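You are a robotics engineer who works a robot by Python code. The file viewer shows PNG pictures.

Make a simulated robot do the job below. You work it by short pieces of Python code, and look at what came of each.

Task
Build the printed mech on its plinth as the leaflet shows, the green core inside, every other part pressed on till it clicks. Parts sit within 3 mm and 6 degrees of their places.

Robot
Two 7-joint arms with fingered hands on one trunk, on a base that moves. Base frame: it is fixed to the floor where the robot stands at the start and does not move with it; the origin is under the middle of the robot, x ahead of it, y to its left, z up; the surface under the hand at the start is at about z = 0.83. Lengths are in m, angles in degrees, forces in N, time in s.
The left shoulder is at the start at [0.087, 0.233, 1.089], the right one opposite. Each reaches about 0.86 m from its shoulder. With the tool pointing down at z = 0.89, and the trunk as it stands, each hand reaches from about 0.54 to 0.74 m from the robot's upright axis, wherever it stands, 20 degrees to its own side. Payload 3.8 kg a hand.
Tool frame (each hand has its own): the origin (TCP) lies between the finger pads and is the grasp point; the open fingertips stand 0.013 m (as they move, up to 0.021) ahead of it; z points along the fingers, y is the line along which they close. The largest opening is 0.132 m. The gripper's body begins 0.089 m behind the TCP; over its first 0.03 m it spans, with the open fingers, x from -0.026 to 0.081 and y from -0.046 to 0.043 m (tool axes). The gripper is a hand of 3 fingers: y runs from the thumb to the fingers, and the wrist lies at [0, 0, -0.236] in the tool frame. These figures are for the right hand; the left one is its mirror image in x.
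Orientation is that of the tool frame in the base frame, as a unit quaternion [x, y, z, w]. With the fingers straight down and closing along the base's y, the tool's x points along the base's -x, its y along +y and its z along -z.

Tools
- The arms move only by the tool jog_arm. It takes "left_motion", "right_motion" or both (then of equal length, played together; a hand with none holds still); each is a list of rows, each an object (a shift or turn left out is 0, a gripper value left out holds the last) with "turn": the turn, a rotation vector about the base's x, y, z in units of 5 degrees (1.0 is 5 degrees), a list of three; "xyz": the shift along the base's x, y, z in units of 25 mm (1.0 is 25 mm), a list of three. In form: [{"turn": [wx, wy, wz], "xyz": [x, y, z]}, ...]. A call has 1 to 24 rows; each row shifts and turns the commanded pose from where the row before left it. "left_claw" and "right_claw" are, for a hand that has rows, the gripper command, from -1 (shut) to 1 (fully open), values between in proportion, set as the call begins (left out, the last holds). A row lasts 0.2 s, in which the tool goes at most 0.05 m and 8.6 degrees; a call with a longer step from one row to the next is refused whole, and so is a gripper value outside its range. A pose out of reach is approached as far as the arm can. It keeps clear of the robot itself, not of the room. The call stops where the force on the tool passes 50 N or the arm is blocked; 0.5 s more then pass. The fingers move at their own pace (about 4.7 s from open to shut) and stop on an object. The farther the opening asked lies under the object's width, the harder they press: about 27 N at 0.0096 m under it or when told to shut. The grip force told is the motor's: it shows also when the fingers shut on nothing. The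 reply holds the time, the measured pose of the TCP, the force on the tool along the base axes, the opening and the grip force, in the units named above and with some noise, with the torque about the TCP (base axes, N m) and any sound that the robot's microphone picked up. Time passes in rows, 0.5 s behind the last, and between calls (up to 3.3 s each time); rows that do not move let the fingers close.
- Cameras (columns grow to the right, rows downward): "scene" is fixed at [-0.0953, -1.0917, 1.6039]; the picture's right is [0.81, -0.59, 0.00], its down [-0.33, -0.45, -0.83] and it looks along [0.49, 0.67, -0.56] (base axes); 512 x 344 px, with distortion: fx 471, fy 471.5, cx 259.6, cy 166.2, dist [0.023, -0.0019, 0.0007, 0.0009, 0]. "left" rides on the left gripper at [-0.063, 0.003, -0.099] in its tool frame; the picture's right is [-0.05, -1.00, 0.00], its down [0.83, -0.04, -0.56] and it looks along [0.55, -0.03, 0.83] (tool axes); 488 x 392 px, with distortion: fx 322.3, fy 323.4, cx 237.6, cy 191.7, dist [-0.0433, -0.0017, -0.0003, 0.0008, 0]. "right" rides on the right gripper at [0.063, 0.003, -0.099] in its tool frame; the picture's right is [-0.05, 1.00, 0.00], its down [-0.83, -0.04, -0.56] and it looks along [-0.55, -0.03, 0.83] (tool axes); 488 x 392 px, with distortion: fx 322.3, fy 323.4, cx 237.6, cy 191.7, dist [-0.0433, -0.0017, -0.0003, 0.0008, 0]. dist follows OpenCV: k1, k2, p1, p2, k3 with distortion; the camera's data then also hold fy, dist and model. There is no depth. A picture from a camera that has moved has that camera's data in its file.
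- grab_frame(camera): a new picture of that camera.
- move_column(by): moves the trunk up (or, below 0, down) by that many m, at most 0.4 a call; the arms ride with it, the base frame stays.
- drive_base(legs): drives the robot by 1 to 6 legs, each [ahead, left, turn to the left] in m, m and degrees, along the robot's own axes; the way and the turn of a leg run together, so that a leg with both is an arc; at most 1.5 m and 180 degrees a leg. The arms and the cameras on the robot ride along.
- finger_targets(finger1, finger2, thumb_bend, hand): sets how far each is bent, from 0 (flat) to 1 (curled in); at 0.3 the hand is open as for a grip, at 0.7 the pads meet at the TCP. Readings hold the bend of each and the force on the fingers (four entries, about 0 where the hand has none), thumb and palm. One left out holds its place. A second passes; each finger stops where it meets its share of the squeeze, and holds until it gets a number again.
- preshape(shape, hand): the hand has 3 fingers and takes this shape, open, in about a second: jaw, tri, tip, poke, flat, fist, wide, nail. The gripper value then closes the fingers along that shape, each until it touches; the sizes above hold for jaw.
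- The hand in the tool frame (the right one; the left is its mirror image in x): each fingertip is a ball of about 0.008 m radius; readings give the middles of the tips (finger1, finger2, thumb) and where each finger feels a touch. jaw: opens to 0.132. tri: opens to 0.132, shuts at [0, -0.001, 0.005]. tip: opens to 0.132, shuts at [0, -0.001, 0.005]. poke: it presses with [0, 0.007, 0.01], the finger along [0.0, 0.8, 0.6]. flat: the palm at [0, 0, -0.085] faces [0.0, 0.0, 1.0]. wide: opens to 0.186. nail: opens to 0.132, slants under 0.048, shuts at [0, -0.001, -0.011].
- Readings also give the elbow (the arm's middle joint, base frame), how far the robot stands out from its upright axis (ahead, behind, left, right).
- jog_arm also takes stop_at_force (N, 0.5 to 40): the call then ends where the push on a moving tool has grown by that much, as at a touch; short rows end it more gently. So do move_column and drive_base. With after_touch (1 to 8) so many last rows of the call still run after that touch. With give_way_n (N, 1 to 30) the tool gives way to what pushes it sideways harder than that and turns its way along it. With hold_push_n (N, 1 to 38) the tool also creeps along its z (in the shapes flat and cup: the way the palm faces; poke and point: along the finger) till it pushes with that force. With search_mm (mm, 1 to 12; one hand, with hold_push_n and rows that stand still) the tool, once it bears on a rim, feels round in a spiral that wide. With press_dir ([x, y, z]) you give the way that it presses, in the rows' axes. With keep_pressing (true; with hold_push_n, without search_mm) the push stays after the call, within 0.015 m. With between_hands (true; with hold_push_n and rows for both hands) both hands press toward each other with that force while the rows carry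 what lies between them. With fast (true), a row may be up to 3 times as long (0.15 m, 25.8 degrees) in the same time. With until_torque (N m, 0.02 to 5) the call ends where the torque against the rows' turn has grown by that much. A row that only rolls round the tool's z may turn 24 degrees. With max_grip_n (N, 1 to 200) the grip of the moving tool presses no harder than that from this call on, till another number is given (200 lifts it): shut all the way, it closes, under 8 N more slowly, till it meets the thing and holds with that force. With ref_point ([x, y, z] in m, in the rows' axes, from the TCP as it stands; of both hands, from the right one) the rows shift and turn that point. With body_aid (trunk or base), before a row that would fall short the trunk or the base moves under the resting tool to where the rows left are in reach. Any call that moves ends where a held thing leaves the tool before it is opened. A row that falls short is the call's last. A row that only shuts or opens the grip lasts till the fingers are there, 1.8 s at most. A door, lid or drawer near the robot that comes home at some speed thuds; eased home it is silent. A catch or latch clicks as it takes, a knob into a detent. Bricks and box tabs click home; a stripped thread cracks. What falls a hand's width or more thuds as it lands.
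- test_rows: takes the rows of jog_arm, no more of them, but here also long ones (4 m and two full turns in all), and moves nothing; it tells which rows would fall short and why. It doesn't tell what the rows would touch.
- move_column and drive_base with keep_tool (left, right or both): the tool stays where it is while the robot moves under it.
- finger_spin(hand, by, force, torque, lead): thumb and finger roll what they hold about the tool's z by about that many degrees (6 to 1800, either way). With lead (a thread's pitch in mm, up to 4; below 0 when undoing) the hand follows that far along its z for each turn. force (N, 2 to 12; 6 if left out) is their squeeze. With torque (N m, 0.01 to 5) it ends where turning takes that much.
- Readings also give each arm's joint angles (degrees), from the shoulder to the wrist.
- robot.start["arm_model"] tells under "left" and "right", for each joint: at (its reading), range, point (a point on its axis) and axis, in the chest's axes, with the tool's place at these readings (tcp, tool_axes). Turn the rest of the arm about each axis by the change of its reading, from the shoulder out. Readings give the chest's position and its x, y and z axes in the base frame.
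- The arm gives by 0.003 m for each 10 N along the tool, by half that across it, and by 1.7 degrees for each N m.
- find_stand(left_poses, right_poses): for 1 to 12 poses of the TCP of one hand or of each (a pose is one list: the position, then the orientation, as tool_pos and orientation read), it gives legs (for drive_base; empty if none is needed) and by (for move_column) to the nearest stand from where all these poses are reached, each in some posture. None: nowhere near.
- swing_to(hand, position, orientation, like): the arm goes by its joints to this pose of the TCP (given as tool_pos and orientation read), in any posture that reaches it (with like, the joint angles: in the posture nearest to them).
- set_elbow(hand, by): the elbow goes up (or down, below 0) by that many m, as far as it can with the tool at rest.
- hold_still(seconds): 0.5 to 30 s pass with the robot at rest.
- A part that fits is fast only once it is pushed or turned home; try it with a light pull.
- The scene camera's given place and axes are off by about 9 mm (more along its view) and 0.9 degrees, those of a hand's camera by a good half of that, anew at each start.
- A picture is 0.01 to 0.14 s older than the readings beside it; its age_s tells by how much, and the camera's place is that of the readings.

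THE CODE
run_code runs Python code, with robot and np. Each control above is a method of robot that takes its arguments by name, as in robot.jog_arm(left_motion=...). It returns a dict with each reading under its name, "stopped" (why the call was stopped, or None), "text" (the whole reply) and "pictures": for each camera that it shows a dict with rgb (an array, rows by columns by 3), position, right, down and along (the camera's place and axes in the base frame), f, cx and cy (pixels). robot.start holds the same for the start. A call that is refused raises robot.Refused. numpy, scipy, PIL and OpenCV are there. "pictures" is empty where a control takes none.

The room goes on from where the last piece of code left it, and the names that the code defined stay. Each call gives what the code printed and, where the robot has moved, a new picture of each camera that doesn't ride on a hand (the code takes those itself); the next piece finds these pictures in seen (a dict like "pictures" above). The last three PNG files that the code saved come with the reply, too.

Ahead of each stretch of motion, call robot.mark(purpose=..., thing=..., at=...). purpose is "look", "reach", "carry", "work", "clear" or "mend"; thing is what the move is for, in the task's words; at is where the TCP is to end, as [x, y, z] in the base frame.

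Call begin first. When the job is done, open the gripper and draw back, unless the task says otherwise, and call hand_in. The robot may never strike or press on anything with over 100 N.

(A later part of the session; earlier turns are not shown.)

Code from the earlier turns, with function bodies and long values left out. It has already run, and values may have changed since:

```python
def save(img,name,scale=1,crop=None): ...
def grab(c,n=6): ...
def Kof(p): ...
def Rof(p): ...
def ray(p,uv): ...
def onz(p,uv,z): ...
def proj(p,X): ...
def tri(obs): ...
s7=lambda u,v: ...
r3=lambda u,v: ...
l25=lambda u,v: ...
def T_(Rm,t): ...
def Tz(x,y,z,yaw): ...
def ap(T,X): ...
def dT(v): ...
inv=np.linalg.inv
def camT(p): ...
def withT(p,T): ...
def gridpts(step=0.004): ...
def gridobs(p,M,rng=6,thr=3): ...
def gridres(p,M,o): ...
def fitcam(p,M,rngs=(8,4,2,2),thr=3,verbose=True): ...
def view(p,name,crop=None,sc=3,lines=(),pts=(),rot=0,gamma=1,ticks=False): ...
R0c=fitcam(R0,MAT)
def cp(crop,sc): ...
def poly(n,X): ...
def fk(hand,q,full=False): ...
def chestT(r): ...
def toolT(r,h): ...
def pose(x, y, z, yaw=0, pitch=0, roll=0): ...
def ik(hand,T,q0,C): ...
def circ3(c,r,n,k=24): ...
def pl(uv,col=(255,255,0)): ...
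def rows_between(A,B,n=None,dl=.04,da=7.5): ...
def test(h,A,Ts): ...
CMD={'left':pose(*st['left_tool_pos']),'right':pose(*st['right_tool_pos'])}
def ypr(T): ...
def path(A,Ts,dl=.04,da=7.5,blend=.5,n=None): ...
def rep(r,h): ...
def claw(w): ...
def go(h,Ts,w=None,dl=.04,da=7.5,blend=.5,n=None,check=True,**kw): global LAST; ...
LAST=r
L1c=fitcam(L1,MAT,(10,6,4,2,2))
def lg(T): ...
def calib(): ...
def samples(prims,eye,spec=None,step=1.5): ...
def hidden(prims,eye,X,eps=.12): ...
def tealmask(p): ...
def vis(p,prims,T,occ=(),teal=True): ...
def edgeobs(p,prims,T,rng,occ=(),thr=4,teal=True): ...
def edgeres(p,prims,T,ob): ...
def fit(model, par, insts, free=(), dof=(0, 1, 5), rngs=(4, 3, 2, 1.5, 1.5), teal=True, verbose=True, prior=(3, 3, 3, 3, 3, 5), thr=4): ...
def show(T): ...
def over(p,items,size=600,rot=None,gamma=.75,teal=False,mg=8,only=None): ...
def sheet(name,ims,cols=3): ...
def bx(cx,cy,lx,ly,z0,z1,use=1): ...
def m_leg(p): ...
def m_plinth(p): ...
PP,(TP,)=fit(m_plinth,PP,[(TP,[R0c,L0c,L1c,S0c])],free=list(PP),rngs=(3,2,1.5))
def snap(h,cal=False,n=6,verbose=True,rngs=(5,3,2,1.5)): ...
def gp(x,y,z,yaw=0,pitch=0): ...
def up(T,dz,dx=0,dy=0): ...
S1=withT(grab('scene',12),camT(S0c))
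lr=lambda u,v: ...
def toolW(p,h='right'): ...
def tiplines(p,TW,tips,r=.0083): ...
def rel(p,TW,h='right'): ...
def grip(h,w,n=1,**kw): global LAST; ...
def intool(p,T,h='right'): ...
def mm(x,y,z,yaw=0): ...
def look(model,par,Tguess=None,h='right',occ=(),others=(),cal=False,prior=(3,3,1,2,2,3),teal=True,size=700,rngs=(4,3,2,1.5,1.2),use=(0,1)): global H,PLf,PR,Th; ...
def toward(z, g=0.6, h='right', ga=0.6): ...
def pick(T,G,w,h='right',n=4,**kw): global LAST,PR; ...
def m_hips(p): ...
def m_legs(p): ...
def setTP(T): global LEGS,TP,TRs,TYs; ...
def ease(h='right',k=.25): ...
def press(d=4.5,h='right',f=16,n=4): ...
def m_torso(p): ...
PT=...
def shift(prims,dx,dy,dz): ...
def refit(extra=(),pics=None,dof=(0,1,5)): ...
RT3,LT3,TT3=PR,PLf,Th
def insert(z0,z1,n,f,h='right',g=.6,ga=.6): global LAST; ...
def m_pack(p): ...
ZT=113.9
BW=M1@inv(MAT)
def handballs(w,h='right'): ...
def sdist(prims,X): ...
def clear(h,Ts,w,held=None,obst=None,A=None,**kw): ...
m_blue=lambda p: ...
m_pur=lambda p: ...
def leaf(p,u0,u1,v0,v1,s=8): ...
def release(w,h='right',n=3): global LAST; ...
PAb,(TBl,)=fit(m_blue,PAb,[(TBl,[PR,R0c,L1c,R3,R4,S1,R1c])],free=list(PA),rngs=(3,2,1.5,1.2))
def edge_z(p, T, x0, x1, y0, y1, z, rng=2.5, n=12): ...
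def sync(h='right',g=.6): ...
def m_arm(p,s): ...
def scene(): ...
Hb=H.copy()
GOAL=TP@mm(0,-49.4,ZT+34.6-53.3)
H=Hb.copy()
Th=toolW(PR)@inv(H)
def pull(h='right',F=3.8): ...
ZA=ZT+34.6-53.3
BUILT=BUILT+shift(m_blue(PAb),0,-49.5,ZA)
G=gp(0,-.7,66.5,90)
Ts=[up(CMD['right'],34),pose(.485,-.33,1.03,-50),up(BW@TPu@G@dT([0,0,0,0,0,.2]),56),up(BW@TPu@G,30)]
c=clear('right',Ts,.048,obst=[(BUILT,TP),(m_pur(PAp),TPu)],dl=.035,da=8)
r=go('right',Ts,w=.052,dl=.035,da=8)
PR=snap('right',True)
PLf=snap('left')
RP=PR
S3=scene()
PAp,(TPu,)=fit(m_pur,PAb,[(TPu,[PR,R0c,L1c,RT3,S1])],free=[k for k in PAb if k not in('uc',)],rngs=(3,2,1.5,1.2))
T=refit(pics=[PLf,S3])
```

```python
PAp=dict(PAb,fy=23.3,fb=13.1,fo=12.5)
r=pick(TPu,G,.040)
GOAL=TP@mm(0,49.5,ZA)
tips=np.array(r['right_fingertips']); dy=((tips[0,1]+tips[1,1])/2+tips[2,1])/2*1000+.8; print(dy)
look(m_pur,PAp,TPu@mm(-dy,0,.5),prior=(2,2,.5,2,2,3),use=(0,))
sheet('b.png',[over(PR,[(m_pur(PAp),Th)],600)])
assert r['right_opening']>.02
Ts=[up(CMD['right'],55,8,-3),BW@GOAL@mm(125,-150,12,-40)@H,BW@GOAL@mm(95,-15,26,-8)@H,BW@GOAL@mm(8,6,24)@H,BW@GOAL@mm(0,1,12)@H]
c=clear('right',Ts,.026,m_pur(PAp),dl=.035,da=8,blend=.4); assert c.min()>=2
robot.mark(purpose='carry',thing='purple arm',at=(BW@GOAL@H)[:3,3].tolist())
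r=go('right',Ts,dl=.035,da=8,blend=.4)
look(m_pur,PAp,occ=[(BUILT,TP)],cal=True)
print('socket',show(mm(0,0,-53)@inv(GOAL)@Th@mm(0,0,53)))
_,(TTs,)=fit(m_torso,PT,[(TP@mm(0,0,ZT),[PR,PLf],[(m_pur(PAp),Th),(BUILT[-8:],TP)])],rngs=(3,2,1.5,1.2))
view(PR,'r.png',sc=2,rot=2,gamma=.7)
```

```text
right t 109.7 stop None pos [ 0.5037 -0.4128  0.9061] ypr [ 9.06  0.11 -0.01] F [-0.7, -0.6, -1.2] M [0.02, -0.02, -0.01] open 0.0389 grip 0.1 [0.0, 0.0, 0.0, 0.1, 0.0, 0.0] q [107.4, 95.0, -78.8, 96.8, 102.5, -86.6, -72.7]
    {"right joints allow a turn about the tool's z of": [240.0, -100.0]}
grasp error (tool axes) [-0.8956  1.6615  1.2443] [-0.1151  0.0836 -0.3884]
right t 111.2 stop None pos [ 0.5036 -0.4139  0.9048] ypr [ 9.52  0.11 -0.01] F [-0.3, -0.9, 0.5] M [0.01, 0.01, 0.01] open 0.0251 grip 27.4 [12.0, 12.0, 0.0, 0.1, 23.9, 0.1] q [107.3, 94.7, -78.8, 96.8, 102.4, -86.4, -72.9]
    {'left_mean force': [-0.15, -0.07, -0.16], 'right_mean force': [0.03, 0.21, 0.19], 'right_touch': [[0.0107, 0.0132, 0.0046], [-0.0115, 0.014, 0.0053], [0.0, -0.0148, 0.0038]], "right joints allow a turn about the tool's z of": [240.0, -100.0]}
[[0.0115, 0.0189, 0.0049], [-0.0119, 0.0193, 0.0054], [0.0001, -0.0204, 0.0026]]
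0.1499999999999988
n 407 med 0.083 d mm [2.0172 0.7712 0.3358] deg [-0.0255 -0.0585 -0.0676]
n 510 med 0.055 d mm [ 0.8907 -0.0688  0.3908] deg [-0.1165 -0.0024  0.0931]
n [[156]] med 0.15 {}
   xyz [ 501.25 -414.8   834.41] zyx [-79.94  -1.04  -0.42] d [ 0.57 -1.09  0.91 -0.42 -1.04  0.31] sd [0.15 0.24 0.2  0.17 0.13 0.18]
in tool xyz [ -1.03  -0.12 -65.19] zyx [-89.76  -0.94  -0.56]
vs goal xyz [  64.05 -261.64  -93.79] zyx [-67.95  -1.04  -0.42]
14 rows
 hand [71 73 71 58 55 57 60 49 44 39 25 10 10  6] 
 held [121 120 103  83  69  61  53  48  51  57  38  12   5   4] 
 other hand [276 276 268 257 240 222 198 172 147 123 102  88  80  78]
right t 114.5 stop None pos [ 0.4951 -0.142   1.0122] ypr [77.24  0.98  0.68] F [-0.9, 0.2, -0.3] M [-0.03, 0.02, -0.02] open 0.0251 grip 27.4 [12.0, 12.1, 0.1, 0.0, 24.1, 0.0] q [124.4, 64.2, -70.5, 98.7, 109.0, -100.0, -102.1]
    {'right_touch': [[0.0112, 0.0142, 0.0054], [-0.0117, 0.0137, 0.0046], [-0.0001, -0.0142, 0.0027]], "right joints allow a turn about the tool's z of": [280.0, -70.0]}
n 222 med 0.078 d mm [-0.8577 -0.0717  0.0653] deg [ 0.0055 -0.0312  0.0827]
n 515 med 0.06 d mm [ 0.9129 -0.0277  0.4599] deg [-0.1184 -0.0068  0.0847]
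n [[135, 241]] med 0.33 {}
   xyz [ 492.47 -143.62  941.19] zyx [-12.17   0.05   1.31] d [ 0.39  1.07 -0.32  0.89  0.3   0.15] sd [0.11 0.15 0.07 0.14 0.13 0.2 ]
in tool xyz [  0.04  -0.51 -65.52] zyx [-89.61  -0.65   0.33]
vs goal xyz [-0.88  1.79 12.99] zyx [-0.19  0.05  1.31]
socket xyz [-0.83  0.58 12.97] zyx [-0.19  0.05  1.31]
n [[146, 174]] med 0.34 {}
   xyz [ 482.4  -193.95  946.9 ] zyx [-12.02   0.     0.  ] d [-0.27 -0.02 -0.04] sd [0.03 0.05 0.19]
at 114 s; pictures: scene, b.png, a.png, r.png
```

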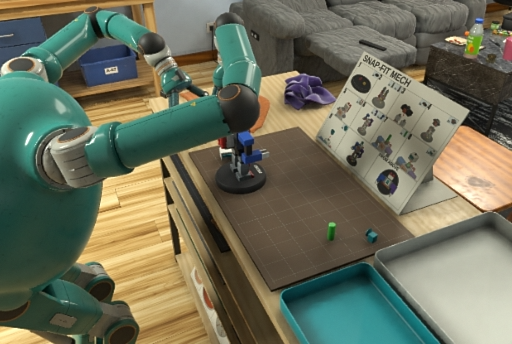

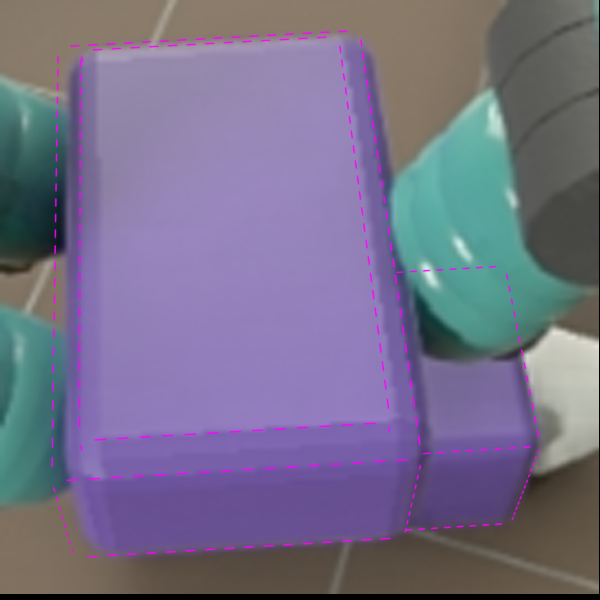

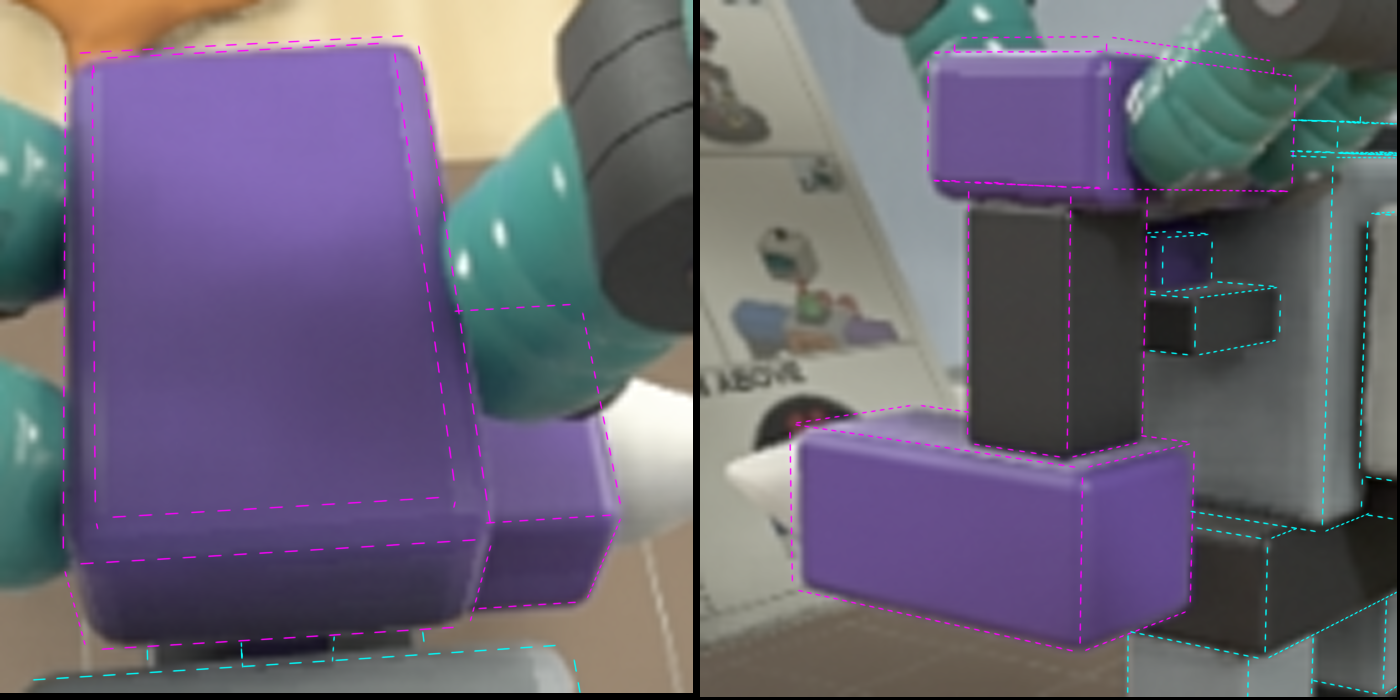

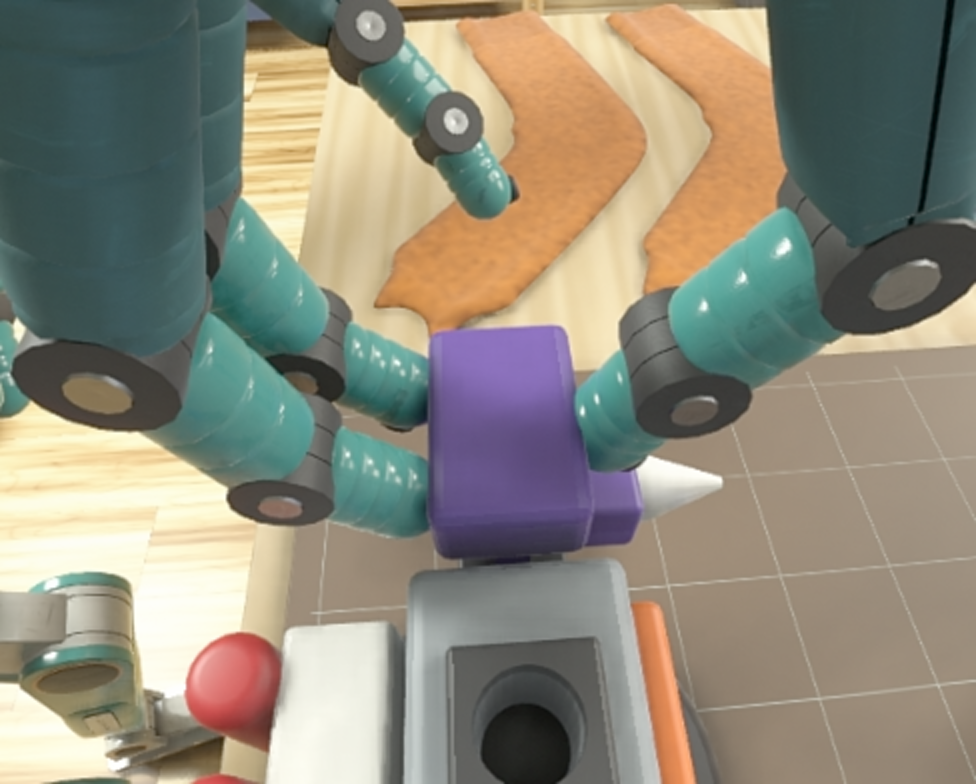

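```python
PAp.update(z0=52.3,z1=68,z2=69.8,f1=20.5,ff=33.5)
PAp,(Th,_)=fit(m_pur,PAp,[(Th,[PR,PLf],[(BUILT,TP)]),(TPu,[RP,R0c,L1c,RT3])],dof=range(6),free=['x','y','z0','z2','uo','ux','uy','f1','fb','ff','fo','fy'],rngs=(2,1.5,1.2),prior=(3,3,.3,1,1,3))
H=inv(Th)@toolW(PR)
setTP(TTs@mm(.1,0,-ZT)); GOAL=TP@mm(0,49.5,ZT+34.6-52.2)
print('socket',show(mm(0,0,-53)@inv(GOAL)@Th@mm(0,0,53)))
sheet('a.png',[over(p,[(m_pur(PAp),Th),(BUILT,TP)],700,only=1) for p in(PR,PLf)])
```

```text
n [[129, 273], [205, 328, 351, 386]] med 0.21 {'x': 27.1, 'y': 41.6, 'z0': 52.8, 'z2': 69.0, 'uo': 12.5, 'ux': 15.8, 'uy': 15.3, 'f1': 21.6, 'fb': 13.3, 'ff': 33.0, 'fo': 13.2, 'fy': 23.3}
   xyz [ 492.95 -145.12  941.58] zyx [-12.3   -0.61   0.05] d [ 0.79 -1.35  0.42 -1.26 -0.66 -0.12] sd [0.18 0.28 0.1  0.24 0.16 0.22]
   xyz [ 501.48 -414.72  833.71] zyx [-80.54  -0.48  -0.79] d [ 0.39 -0.85  0.71 -0.8  -0.47 -0.29] sd [0.2  0.25 0.11 0.23 0.18 0.19]
socket xyz [-0.52  0.41 12.27] zyx [-0.27 -0.61  0.05]
at 114 s; pictures: a.png
```

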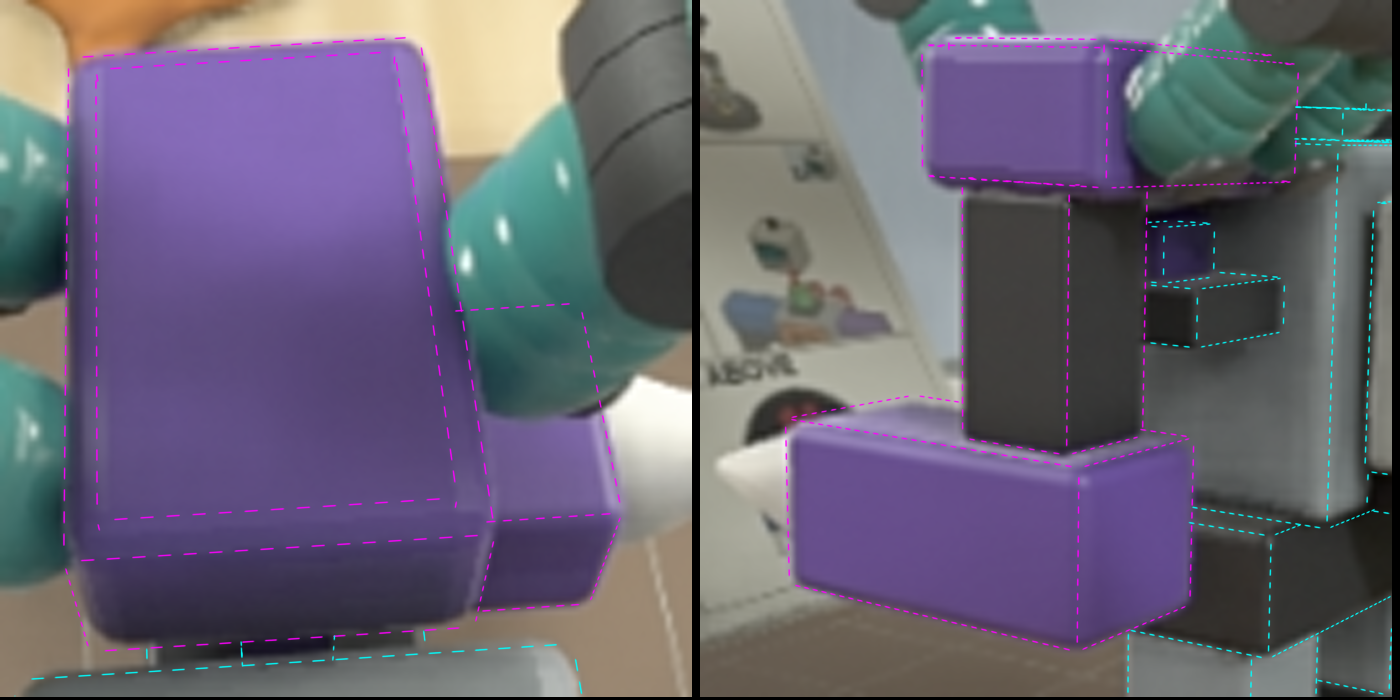

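```python
GOAL=TP@mm(0,49.5,ZT+34.6-51.4)
robot.mark(purpose='work',thing='purple arm: press onto the shoulder',at=(BW@GOAL@H)[:3,3].tolist())
r=insert(9.5,-2.5,6,8,g=.6,ga=.5)
look(m_pur,PAp,occ=[(BUILT,TP)],prior=(1,1,.5,1,1,1),rngs=(2,1.5,1.2))
print('socket',show(mm(0,0,-53)@inv(GOAL)@Th@mm(0,0,53)))
```

```text
right t 116.4 stop None pos [ 0.4957 -0.1437  1.0008] ypr [77.08  0.89  0.75] F [-0.3, 0.4, 2.1] M [0.01, 0.04, 0.01] open 0.0252 grip 27.1 [12.5, 13.1, 0.0, 0.1, 24.7, 0.1] q [123.1, 64.4, -70.6, 99.4, 108.2, -99.0, -102.2]
    {'right_touch': [[0.0111, 0.0138, 0.0046], [-0.0112, 0.0137, 0.0053], [0.0, -0.0142, 0.0023]], "right joints allow a turn about the tool's z of": [280.0, -70.0], 'heard': 'snap'}
n 187 med 0.079 d mm [-1.1592  0.6784  0.2688] deg [-0.0659  0.0694  0.0014]
n 510 med 0.051 d mm [ 0.9036 -0.1739  0.4737] deg [-0.1281 -0.0013  0.1018]
n [[104, 251]] med 0.22 {}
   xyz [ 493.62 -146.83  930.91] zyx [-12.45  -0.71  -0.72] d [ 0.03 -0.83  0.39 -0.76 -0.2  -0.12] sd [0.12 0.14 0.05 0.13 0.12 0.25]
in tool xyz [ -2.13  -1.33 -64.69] zyx [-89.83  -1.52  -1.68]
vs goal xyz [ 1.06 -1.08  0.81] zyx [-0.43 -0.71 -0.72]
socket xyz [ 0.41 -0.41  0.8 ] zyx [-0.43 -0.71 -0.72]
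at 116 s; pictures: scene, a.png
```

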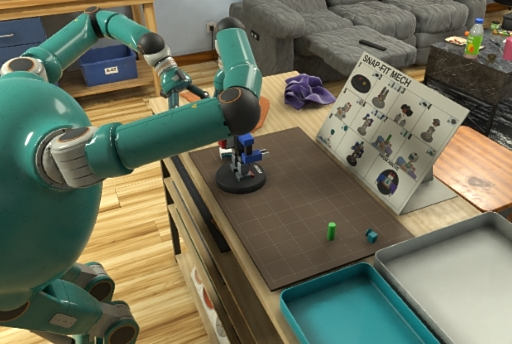

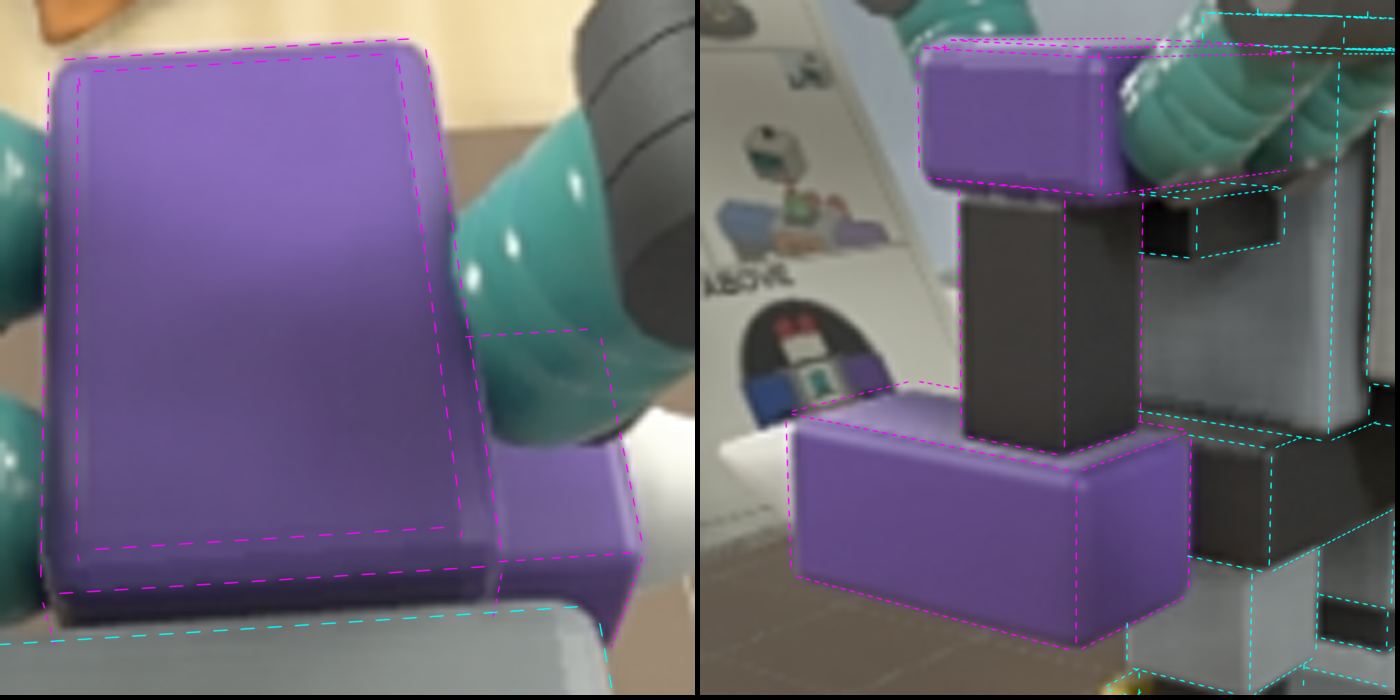

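```python
r=pull(F=2.4)
look(m_pur,PAp,occ=[(BUILT,TP)],prior=(1,1,.5,1,1,1),rngs=(2,1.5,1.2))
print('socket',show(mm(0,0,-53)@inv(GOAL)@Th@mm(0,0,53)))
def m_core(p): return [('c',2,0,0,p['r'],0,p['h'])]
PC,(TC,)=fit(m_core,dict(r=7,h=43),[(Tz(.5199,-.5215,.833,0),[R0c,S1,RT3,RP])],free=['r','h'],dof=(0,1))
L=[]
for z,col in((30,(255,0,0)),(22,(255,255,0)),(14,(0,255,255))):
    L+=pl(proj(PR,ap(TP@mm(0,0,ZT),circ3([0,0,z/1000],.0082,[0,0,1]))),col)
view(PR,'b.png',(180,0,290,90),10,lines=L,gamma=.6,rot=2)
sheet('c.png',[over(p,[(m_core(PC),TC)],400) for p in(R0c,S1,RT3,RP)],4)
```

```text
right t 117.3 stop None pos [ 0.4956 -0.1439  1.0009] ypr [77.24  0.86  1.07] F [-2.7, 1.3, -1.4] M [0.02, 0.02, 0.01] open 0.0249 grip 26.9 [12.8, 13.0, 0.0, 0.1, 23.4, 0.0] q [123.1, 64.2, -70.6, 99.0, 108.3, -99.3, -102.3]
    {'right_touch': [[0.0124, 0.0136, 0.0046], [-0.012, 0.0134, 0.0055], [0.0004, -0.0137, 0.0024]], "right joints allow a turn about the tool's z of": [280.0, -70.0]}
n 186 med 0.086 d mm [-0.7461  1.1319  0.5078] deg [ 0.0808 -0.0996  0.0746]
n 510 med 0.057 d mm [ 0.7838 -0.0895  0.4684] deg [-0.1202  0.0055  0.1107]
n [[104, 256]] med 0.2 {}
   xyz [ 493.16 -146.16  930.56] zyx [-12.39  -0.28  -0.22] d [-0.21  0.73 -0.33  0.69  0.19  0.06] sd [0.12 0.13 0.05 0.13 0.12 0.23]
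in tool xyz [ -1.41  -1.12 -65.05] zyx [-89.78  -1.32  -1.  ]
vs goal xyz [ 0.48 -0.52  0.46] zyx [-0.36 -0.28 -0.22]
socket xyz [ 0.22 -0.32  0.46] zyx [-0.36 -0.28 -0.22]
n [[109, 108, 78, 108]] med 0.12 {'r': 8.0, 'h': 43.7}
   xyz [ 519.85 -521.52  833.  ] zyx [0. 0. 0.] d [-0.05 -0.02] sd [0.1  0.12]
at 117 s; pictures: scene, a.png, b.png, c.png
```

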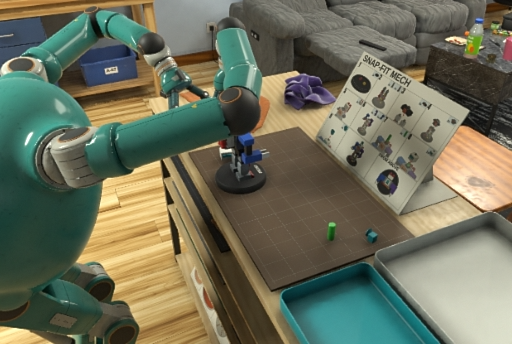

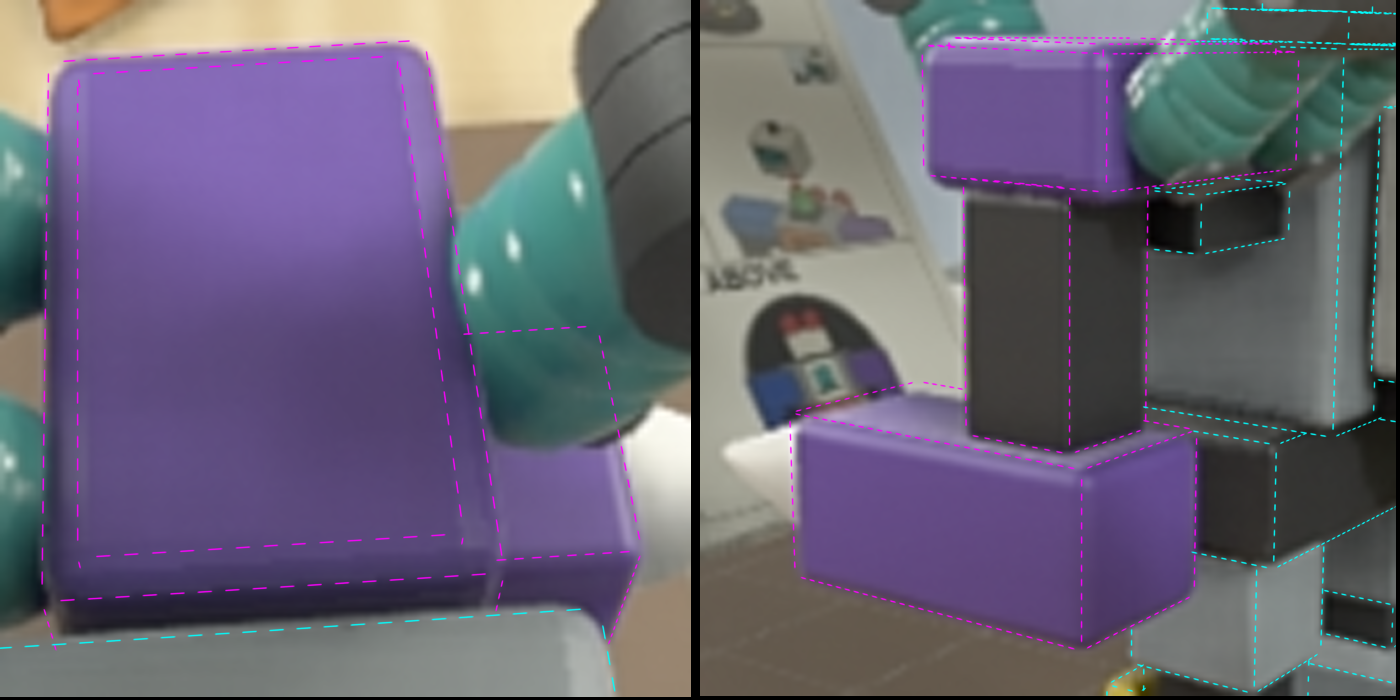

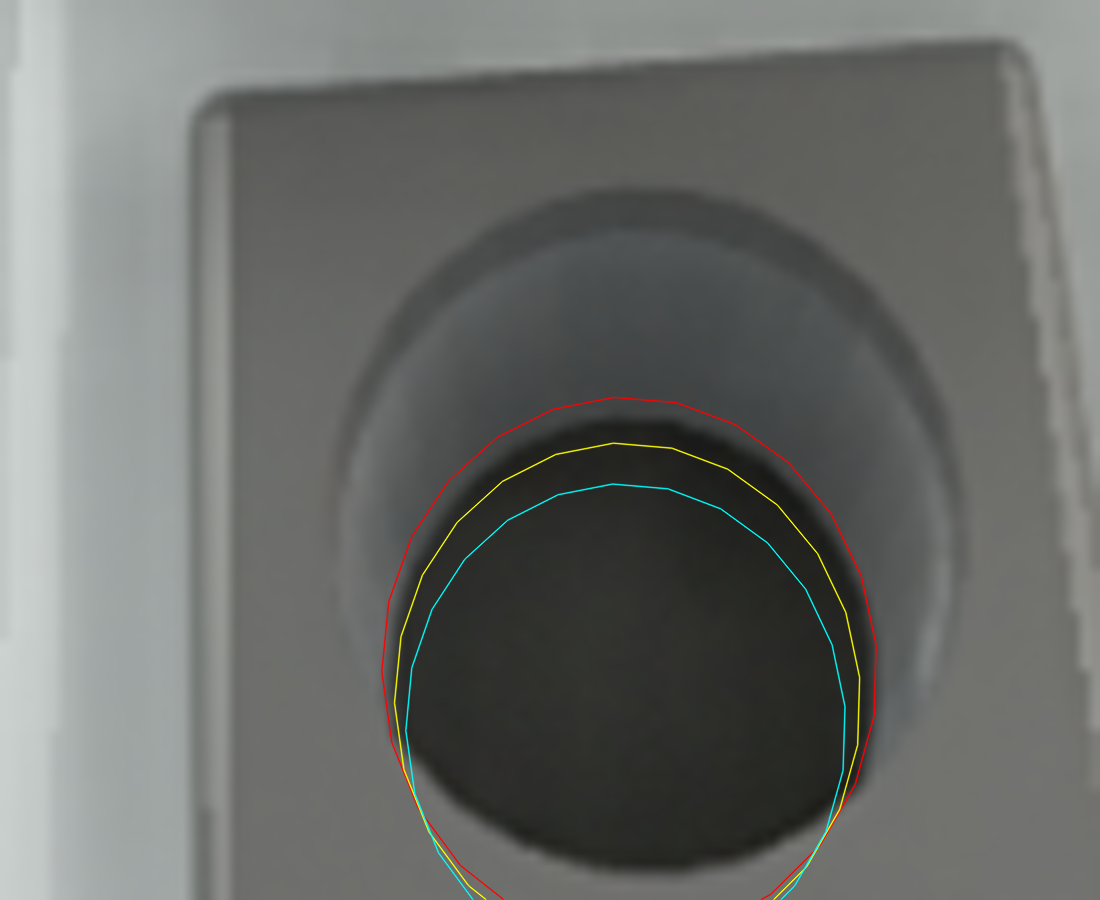

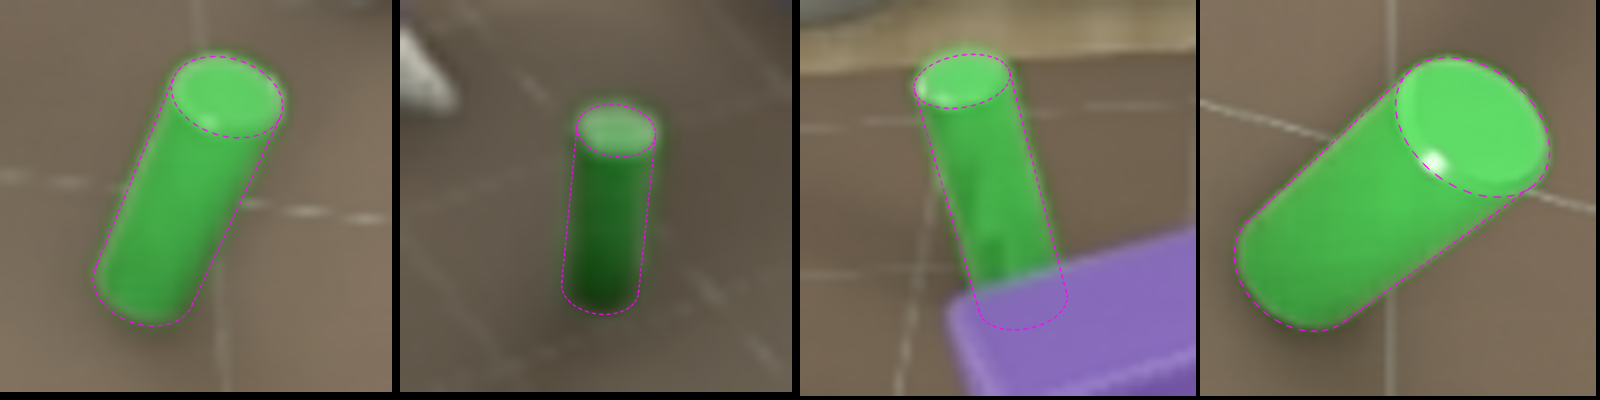

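```python
robot.mark(purpose='clear',thing='purple arm',at=up(CMD['right'],35)[:3,3].tolist())
r=release(.048); assert r['right_opening']>.042
ZA=ZT+34.6-51.2
BUILT=BUILT[:-5]+shift(m_blue(PAp),0,-49.3,ZA)+shift(m_pur(PAp),0,49.3,ZA)
G=gp(0,-2.5,42.5,25)
Ts=[up(CMD['right'],44),pose(.53,-.29,1.04,55),up(BW@TC@G,62),up(BW@TC@G,28)]
c=clear('right',Ts,.044,obst=[(BUILT,TP),(m_core(PC),TC)],dl=.035,da=8); assert c.min()>=2
robot.mark(purpose='reach',thing='green core',at=(BW@TC@G)[:3,3].tolist())
r=go('right',Ts,w=.04,dl=.035,da=8)
PR=snap('right',True); PLf=snap('left'); RC=PR; LC=PLf
PC,(TC,)=fit(m_core,PC,[(TC,[PR,R0c,RP])],free=['r','h'],dof=(0,1))
print('in tool',show(intool(PR,TC)))
T=refit(pics=[PLf])
sheet('a.png',[over(PR,[(m_core(PC),TC)],700),over(PLf,[(BUILT,T)],700)])
view(PR,'r.png',sc=2,rot=2)
```

```text
right t 119.1 stop None pos [ 0.4984 -0.1436  1.0017] ypr [77.08  0.88  0.91] F [-0.5, -0.3, -1.6] M [0.03, 0.0, -0.03] open 0.0471 grip 0.0 [0.0, 0.0, 0.0, 0.0, 0.0, 0.1] q [123.2, 64.2, -70.6, 98.9, 108.3, -99.3, -102.4]
    {'left_mean force': [-0.12, -0.06, 0.02], 'right_mean force': [-0.77, 0.27, -0.21], "right joints allow a turn about the tool's z of": [280.0, -70.0]}
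15 rows
 hand [ 7 12 20 20 19 24 30 32 49 70 93 70 55 37 23] 
 held [999 999 999 999 999 999 999 999 999 999 999 999 999 999 999] 
 other hand [ 70  81  99 120 145 170 194 215 237 261 287 315 343 367 379]
right t 122.6 stop None pos [ 0.52   -0.5224  0.9101] ypr [24.71  0.34 -0.07] F [0.1, 0.3, -0.3] M [0.01, 0.02, 0.0] open 0.039 grip 0.0 [0.0, 0.0, 0.0, 0.0, 0.0, 0.0] q [104.2, 95.6, -78.5, 76.7, 103.2, -88.1, -109.2]
    {"right joints allow a turn about the tool's z of": [280.0, -60.0]}
n 417 med 0.083 d mm [-0.4941  0.3665 -0.3115] deg [0.0582 0.0055 0.0607]
n 531 med 0.056 d mm [ 0.9928 -0.1472  0.4209] deg [-0.1234 -0.0073  0.0861]
n [[107, 109, 108]] med 0.13 {'r': 8.0, 'h': 43.7}
   xyz [ 519.8  -521.44  833.  ] zyx [0. 0. 0.] d [-0.05  0.08] sd [0.05 0.04]
in tool xyz [  2.38   2.98 -72.12] zyx [-24.94   0.27  -0.09]
n [[1389]] med 0.32 {}
   xyz [ 482.77 -194.33  833.  ] zyx [-11.91   0.     0.  ] d [ 0.35 -0.3   0.12] sd [0.07 0.1  0.08]
at 123 s; pictures: scene, a.png, r.png
```

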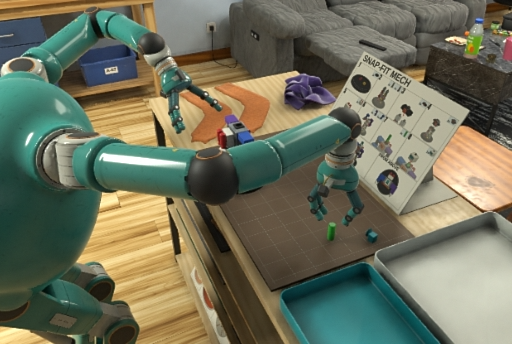

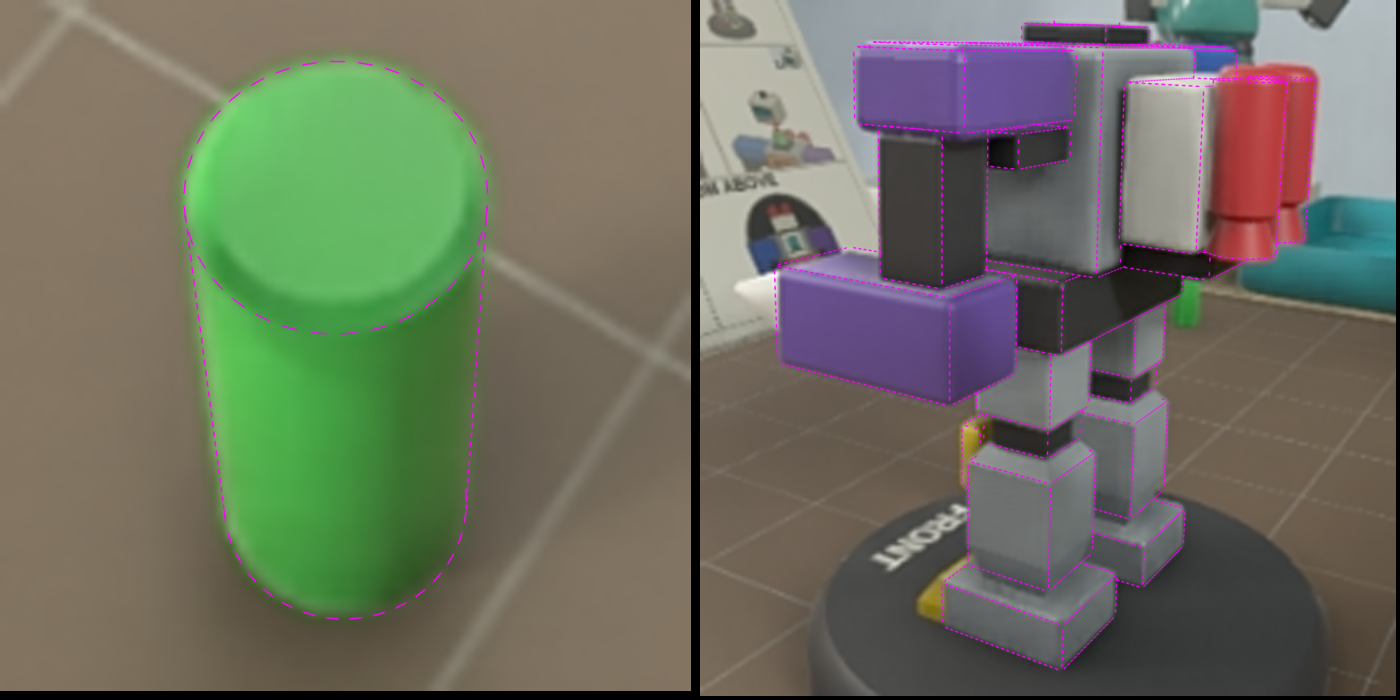

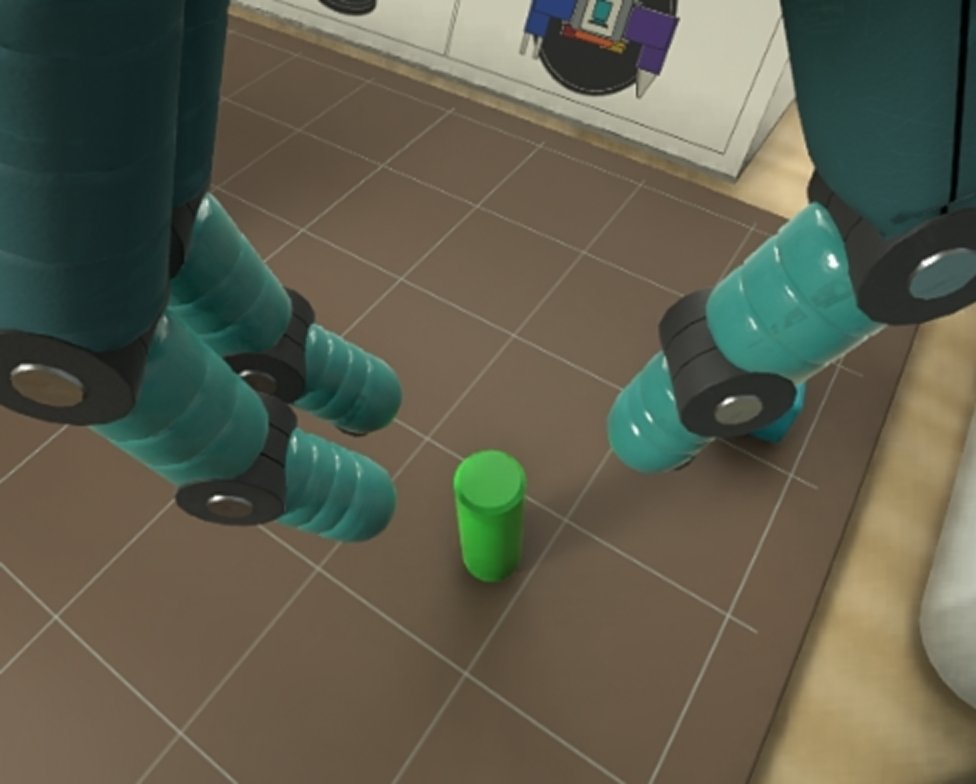

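```python
sync(g=.4)
TC=TC@mm(0,0,0,25); G=gp(0,-2.5,43,0)
r=pick(TC,G,.022,max_grip_n=10)
GOAL=TP@mm(0,0,ZT+26.5,10)
PC=dict(r=7.8,h=43.7)
def m_core(p): return [('c',2,0,0,p['r'],1,p['h'])]
look(m_core,PC,TC,prior=(3,3,.5,5,5,.01),use=(0,),rngs=(6,4,3,2,1.5))
view(PR,'r.png',sc=2,rot=2)
```

```text
sync [-1.3898 -1.011   1.4068]
right t 123.9 stop None pos [ 0.5211 -0.5221  0.8826] ypr [24.71  0.45 -0.1 ] F [-0.4, 0.6, 0.8] M [0.02, 0.0, -0.04] open 0.0215 grip 0.0 [0.1, 0.1, 0.0, 0.0, 0.0, 0.0] q [101.0, 95.0, -79.0, 77.5, 103.2, -84.2, -108.9]
    {"right joints allow a turn about the tool's z of": [280.0, -60.0]}
grasp error (tool axes) [-1.003   0.0289  1.5613] [-0.0605  0.317  -0.0239]
right t 125.2 stop None pos [ 0.5208 -0.522   0.882 ] ypr [24.71  0.45 -0.1 ] F [0.1, 0.9, -0.7] M [0.01, -0.03, 0.02] open 0.0064 grip 9.8 [4.6, 3.7, 0.0, 0.0, 8.8, 0.0] q [100.9, 94.8, -79.0, 77.2, 103.2, -84.1, -109.0]
    {'left_mean force': [-0.04, -0.03, -0.06], 'right_mean force': [-0.01, -0.01, 0.25], 'right_touch': [[0.0062, 0.0076, 0.0052], [-0.0071, 0.0079, 0.0052], [0.0002, -0.0059, 0.004]], "right joints allow a turn about the tool's z of": [280.0, -60.0]}
[[0.0119, 0.0105, 0.0047], [-0.0116, 0.0121, 0.0057], [0.0001, -0.011, 0.0039]]
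n 323 med 0.091 d mm [-0.7434  1.4369  0.8978] deg [0.1278 0.0055 0.042 ]
n 508 med 0.06 d mm [ 0.8859 -0.0565  0.424 ] deg [-0.118  -0.0076  0.0823]
n [[52]] med 0.14 {}
   xyz [ 521.93 -522.33  828.43] zyx [24.91  4.16 -2.4 ] d [ 1.55 -1.7  -4.57 -2.39  4.16  0.  ] sd [0.47 0.17 0.94 0.32 0.48 0.02]
in tool xyz [  1.69   1.58 -48.13] zyx [-0.04  4.48 -2.33]
vs goal xyz [  51.01 -326.76 -144.97] zyx [26.94  4.16 -2.4 ]
at 125 s; pictures: scene, a.png, r.png
```

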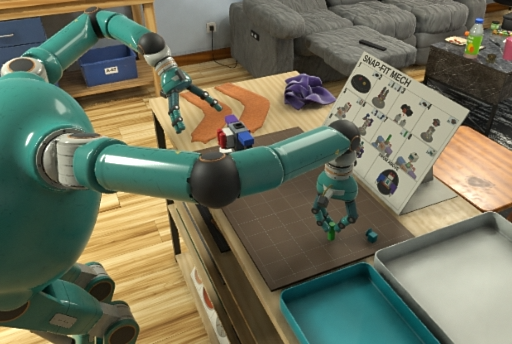

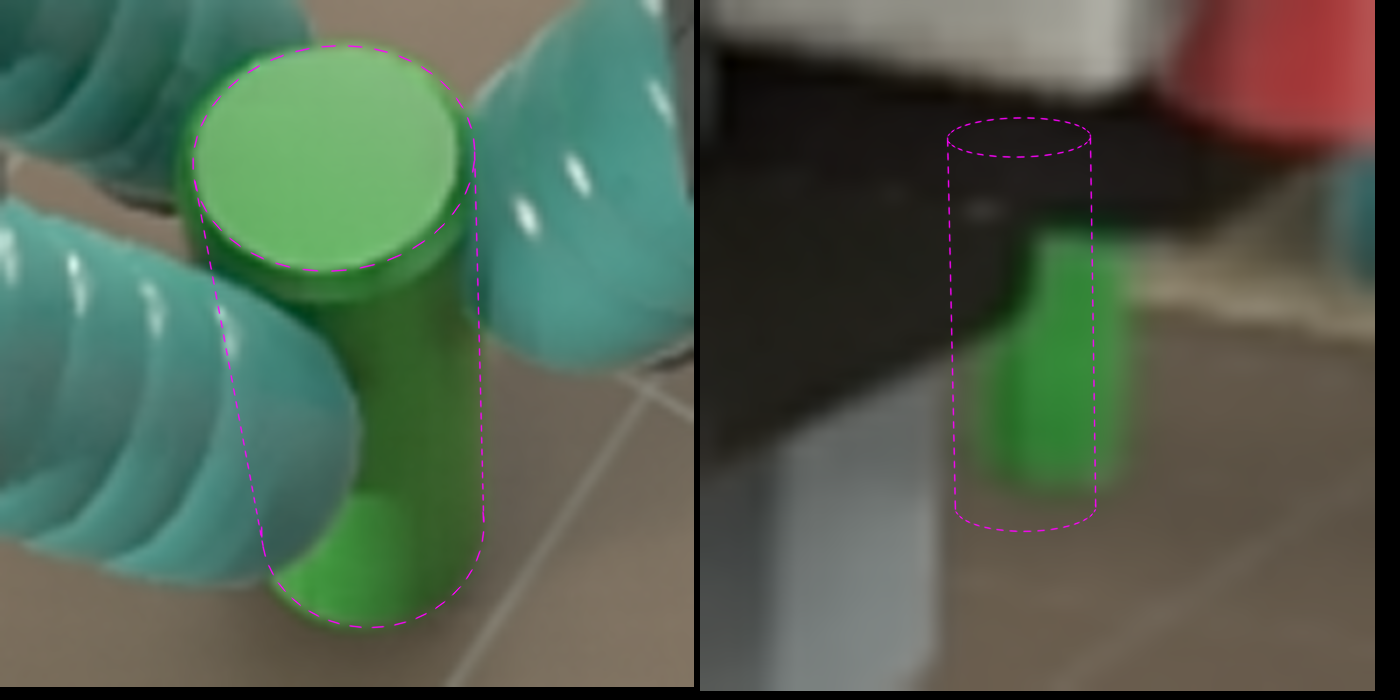

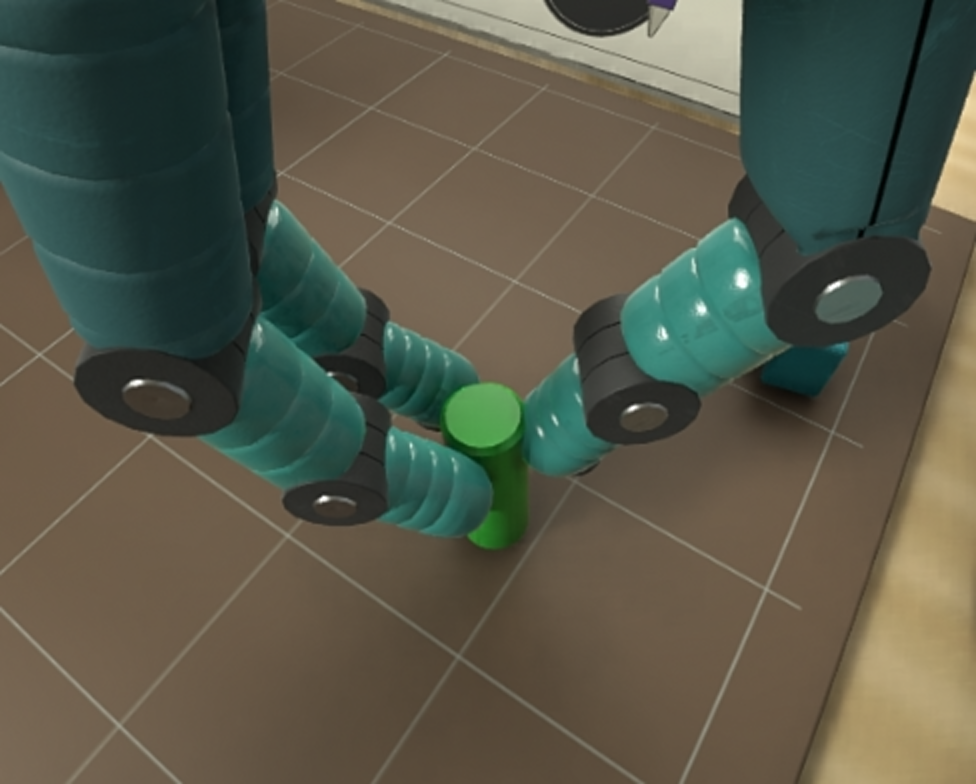

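```python
def m_core(p): return [('c',2,0,0,p['r'],1.3,p['h']),('c',2,0,0,p['r2'],0,p['h']+1.3)]
PC=dict(r=7.8,r2=6.6,h=43.7)
_,(Th,)=fit(m_core,PC,[(TC,[PR])],dof=(0,1,3),rngs=(6,4,3,2,1.5)); H=inv(Th)@toolW(PR); print(show(intool(PR,Th)))
Ts=[up(CMD['right'],70),BW@GOAL@mm(0,-130,52)@H,BW@GOAL@mm(0,-5,54)@H,BW@GOAL@mm(0,0,38)@H]
c=clear('right',Ts,.007,m_core(PC),dl=.035,da=8,blend=.4); assert c.min()>=3
robot.mark(purpose='carry',thing='green core',at=(BW@GOAL@H)[:3,3].tolist())
r=go('right',Ts,dl=.035,da=8,blend=.4)
look(m_core,PC,occ=[(BUILT,TP)],cal=True,prior=(3,3,1,3,3,.01))
_,(TTs,)=fit(m_torso,PT,[(TP@mm(0,0,ZT),[PR,PLf],[(m_core(PC),Th),(BUILT[-13:],TP)])],rngs=(3,2,1.5,1.2))
T=refit([(m_core(PC),Th)])
view(PR,'r.png',(140,80,360,260),6,rot=2,gamma=.7,lines=pl(proj(PR,ap(TTs,circ3([0,0,.0572],.0083,[0,0,1])))))
```

```text
n [[58]] med 0.19 {}
   xyz [ 520.67 -522.67  833.  ] zyx [25.    0.   -2.75] d [ 0.26 -1.48 -2.75] sd [0.11 0.14 0.24]
xyz [  0.42   1.8  -43.55] zyx [ 0.05  0.32 -2.68]
14 rows
 hand [186 186 177 156 131 110  95  84  77  65  58  56  49  37] 
 held [239 235 222 195 167 140 116  91  65  41  27  27  18   7] 
 other hand [393 389 376 349 321 295 271 250 232 211 187 164 141 131]
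right t 128.4 stop None pos [ 0.4833 -0.1974  1.0629] ypr [-2.65  0.74  2.54] F [0.4, 0.2, 0.0] M [-0.01, 0.0, 0.01] open 0.0063 grip 10.1 [5.0, 3.9, 0.0, 0.1, 9.0, 0.0] q [129.7, 73.8, -71.0, 99.3, 114.0, -103.2, -28.3]
    {'right_touch': [[0.0075, 0.0067, 0.0053], [-0.0072, 0.0081, 0.0052], [-0.0007, -0.0057, 0.0035]], "right joints allow a turn about the tool's z of": [210.0, -140.0]}
n 450 med 0.112 d mm [0.5564 0.6785 0.5588] deg [ 0.054  -0.1185  0.0253]
n 520 med 0.055 d mm [ 0.9916 -0.0423  0.524 ] deg [-0.0955 -0.0128  0.0962]
n [[42, 28]] med 0.23 {}
   xyz [ 480.84 -196.71 1015.04] zyx [-2.41  0.39 -0.77] d [-1.13 -0.63  1.08 -0.54  0.75 -0.  ] sd [0.16 0.35 0.21 0.46 0.27 0.02]
in tool xyz [ -0.7    1.22 -42.44] zyx [ 0.01  1.07 -3.23]
vs goal xyz [-1.56 -2.8  41.64] zyx [-0.39  0.39 -0.77]
n [[231, 349]] med 0.29 {}
   xyz [ 482.36 -193.96  946.9 ] zyx [-11.94   0.     0.  ] d [-0.14 -0.02  0.09] sd [0.05 0.05 0.13]
n [[923, 1408]] med 0.32 {}
   xyz [ 482.5  -193.89  833.  ] zyx [-11.96   0.     0.  ] d [-0.01  0.07  0.07] sd [0.02 0.03 0.03]
at 128 s; pictures: scene, a.png, r.png
```

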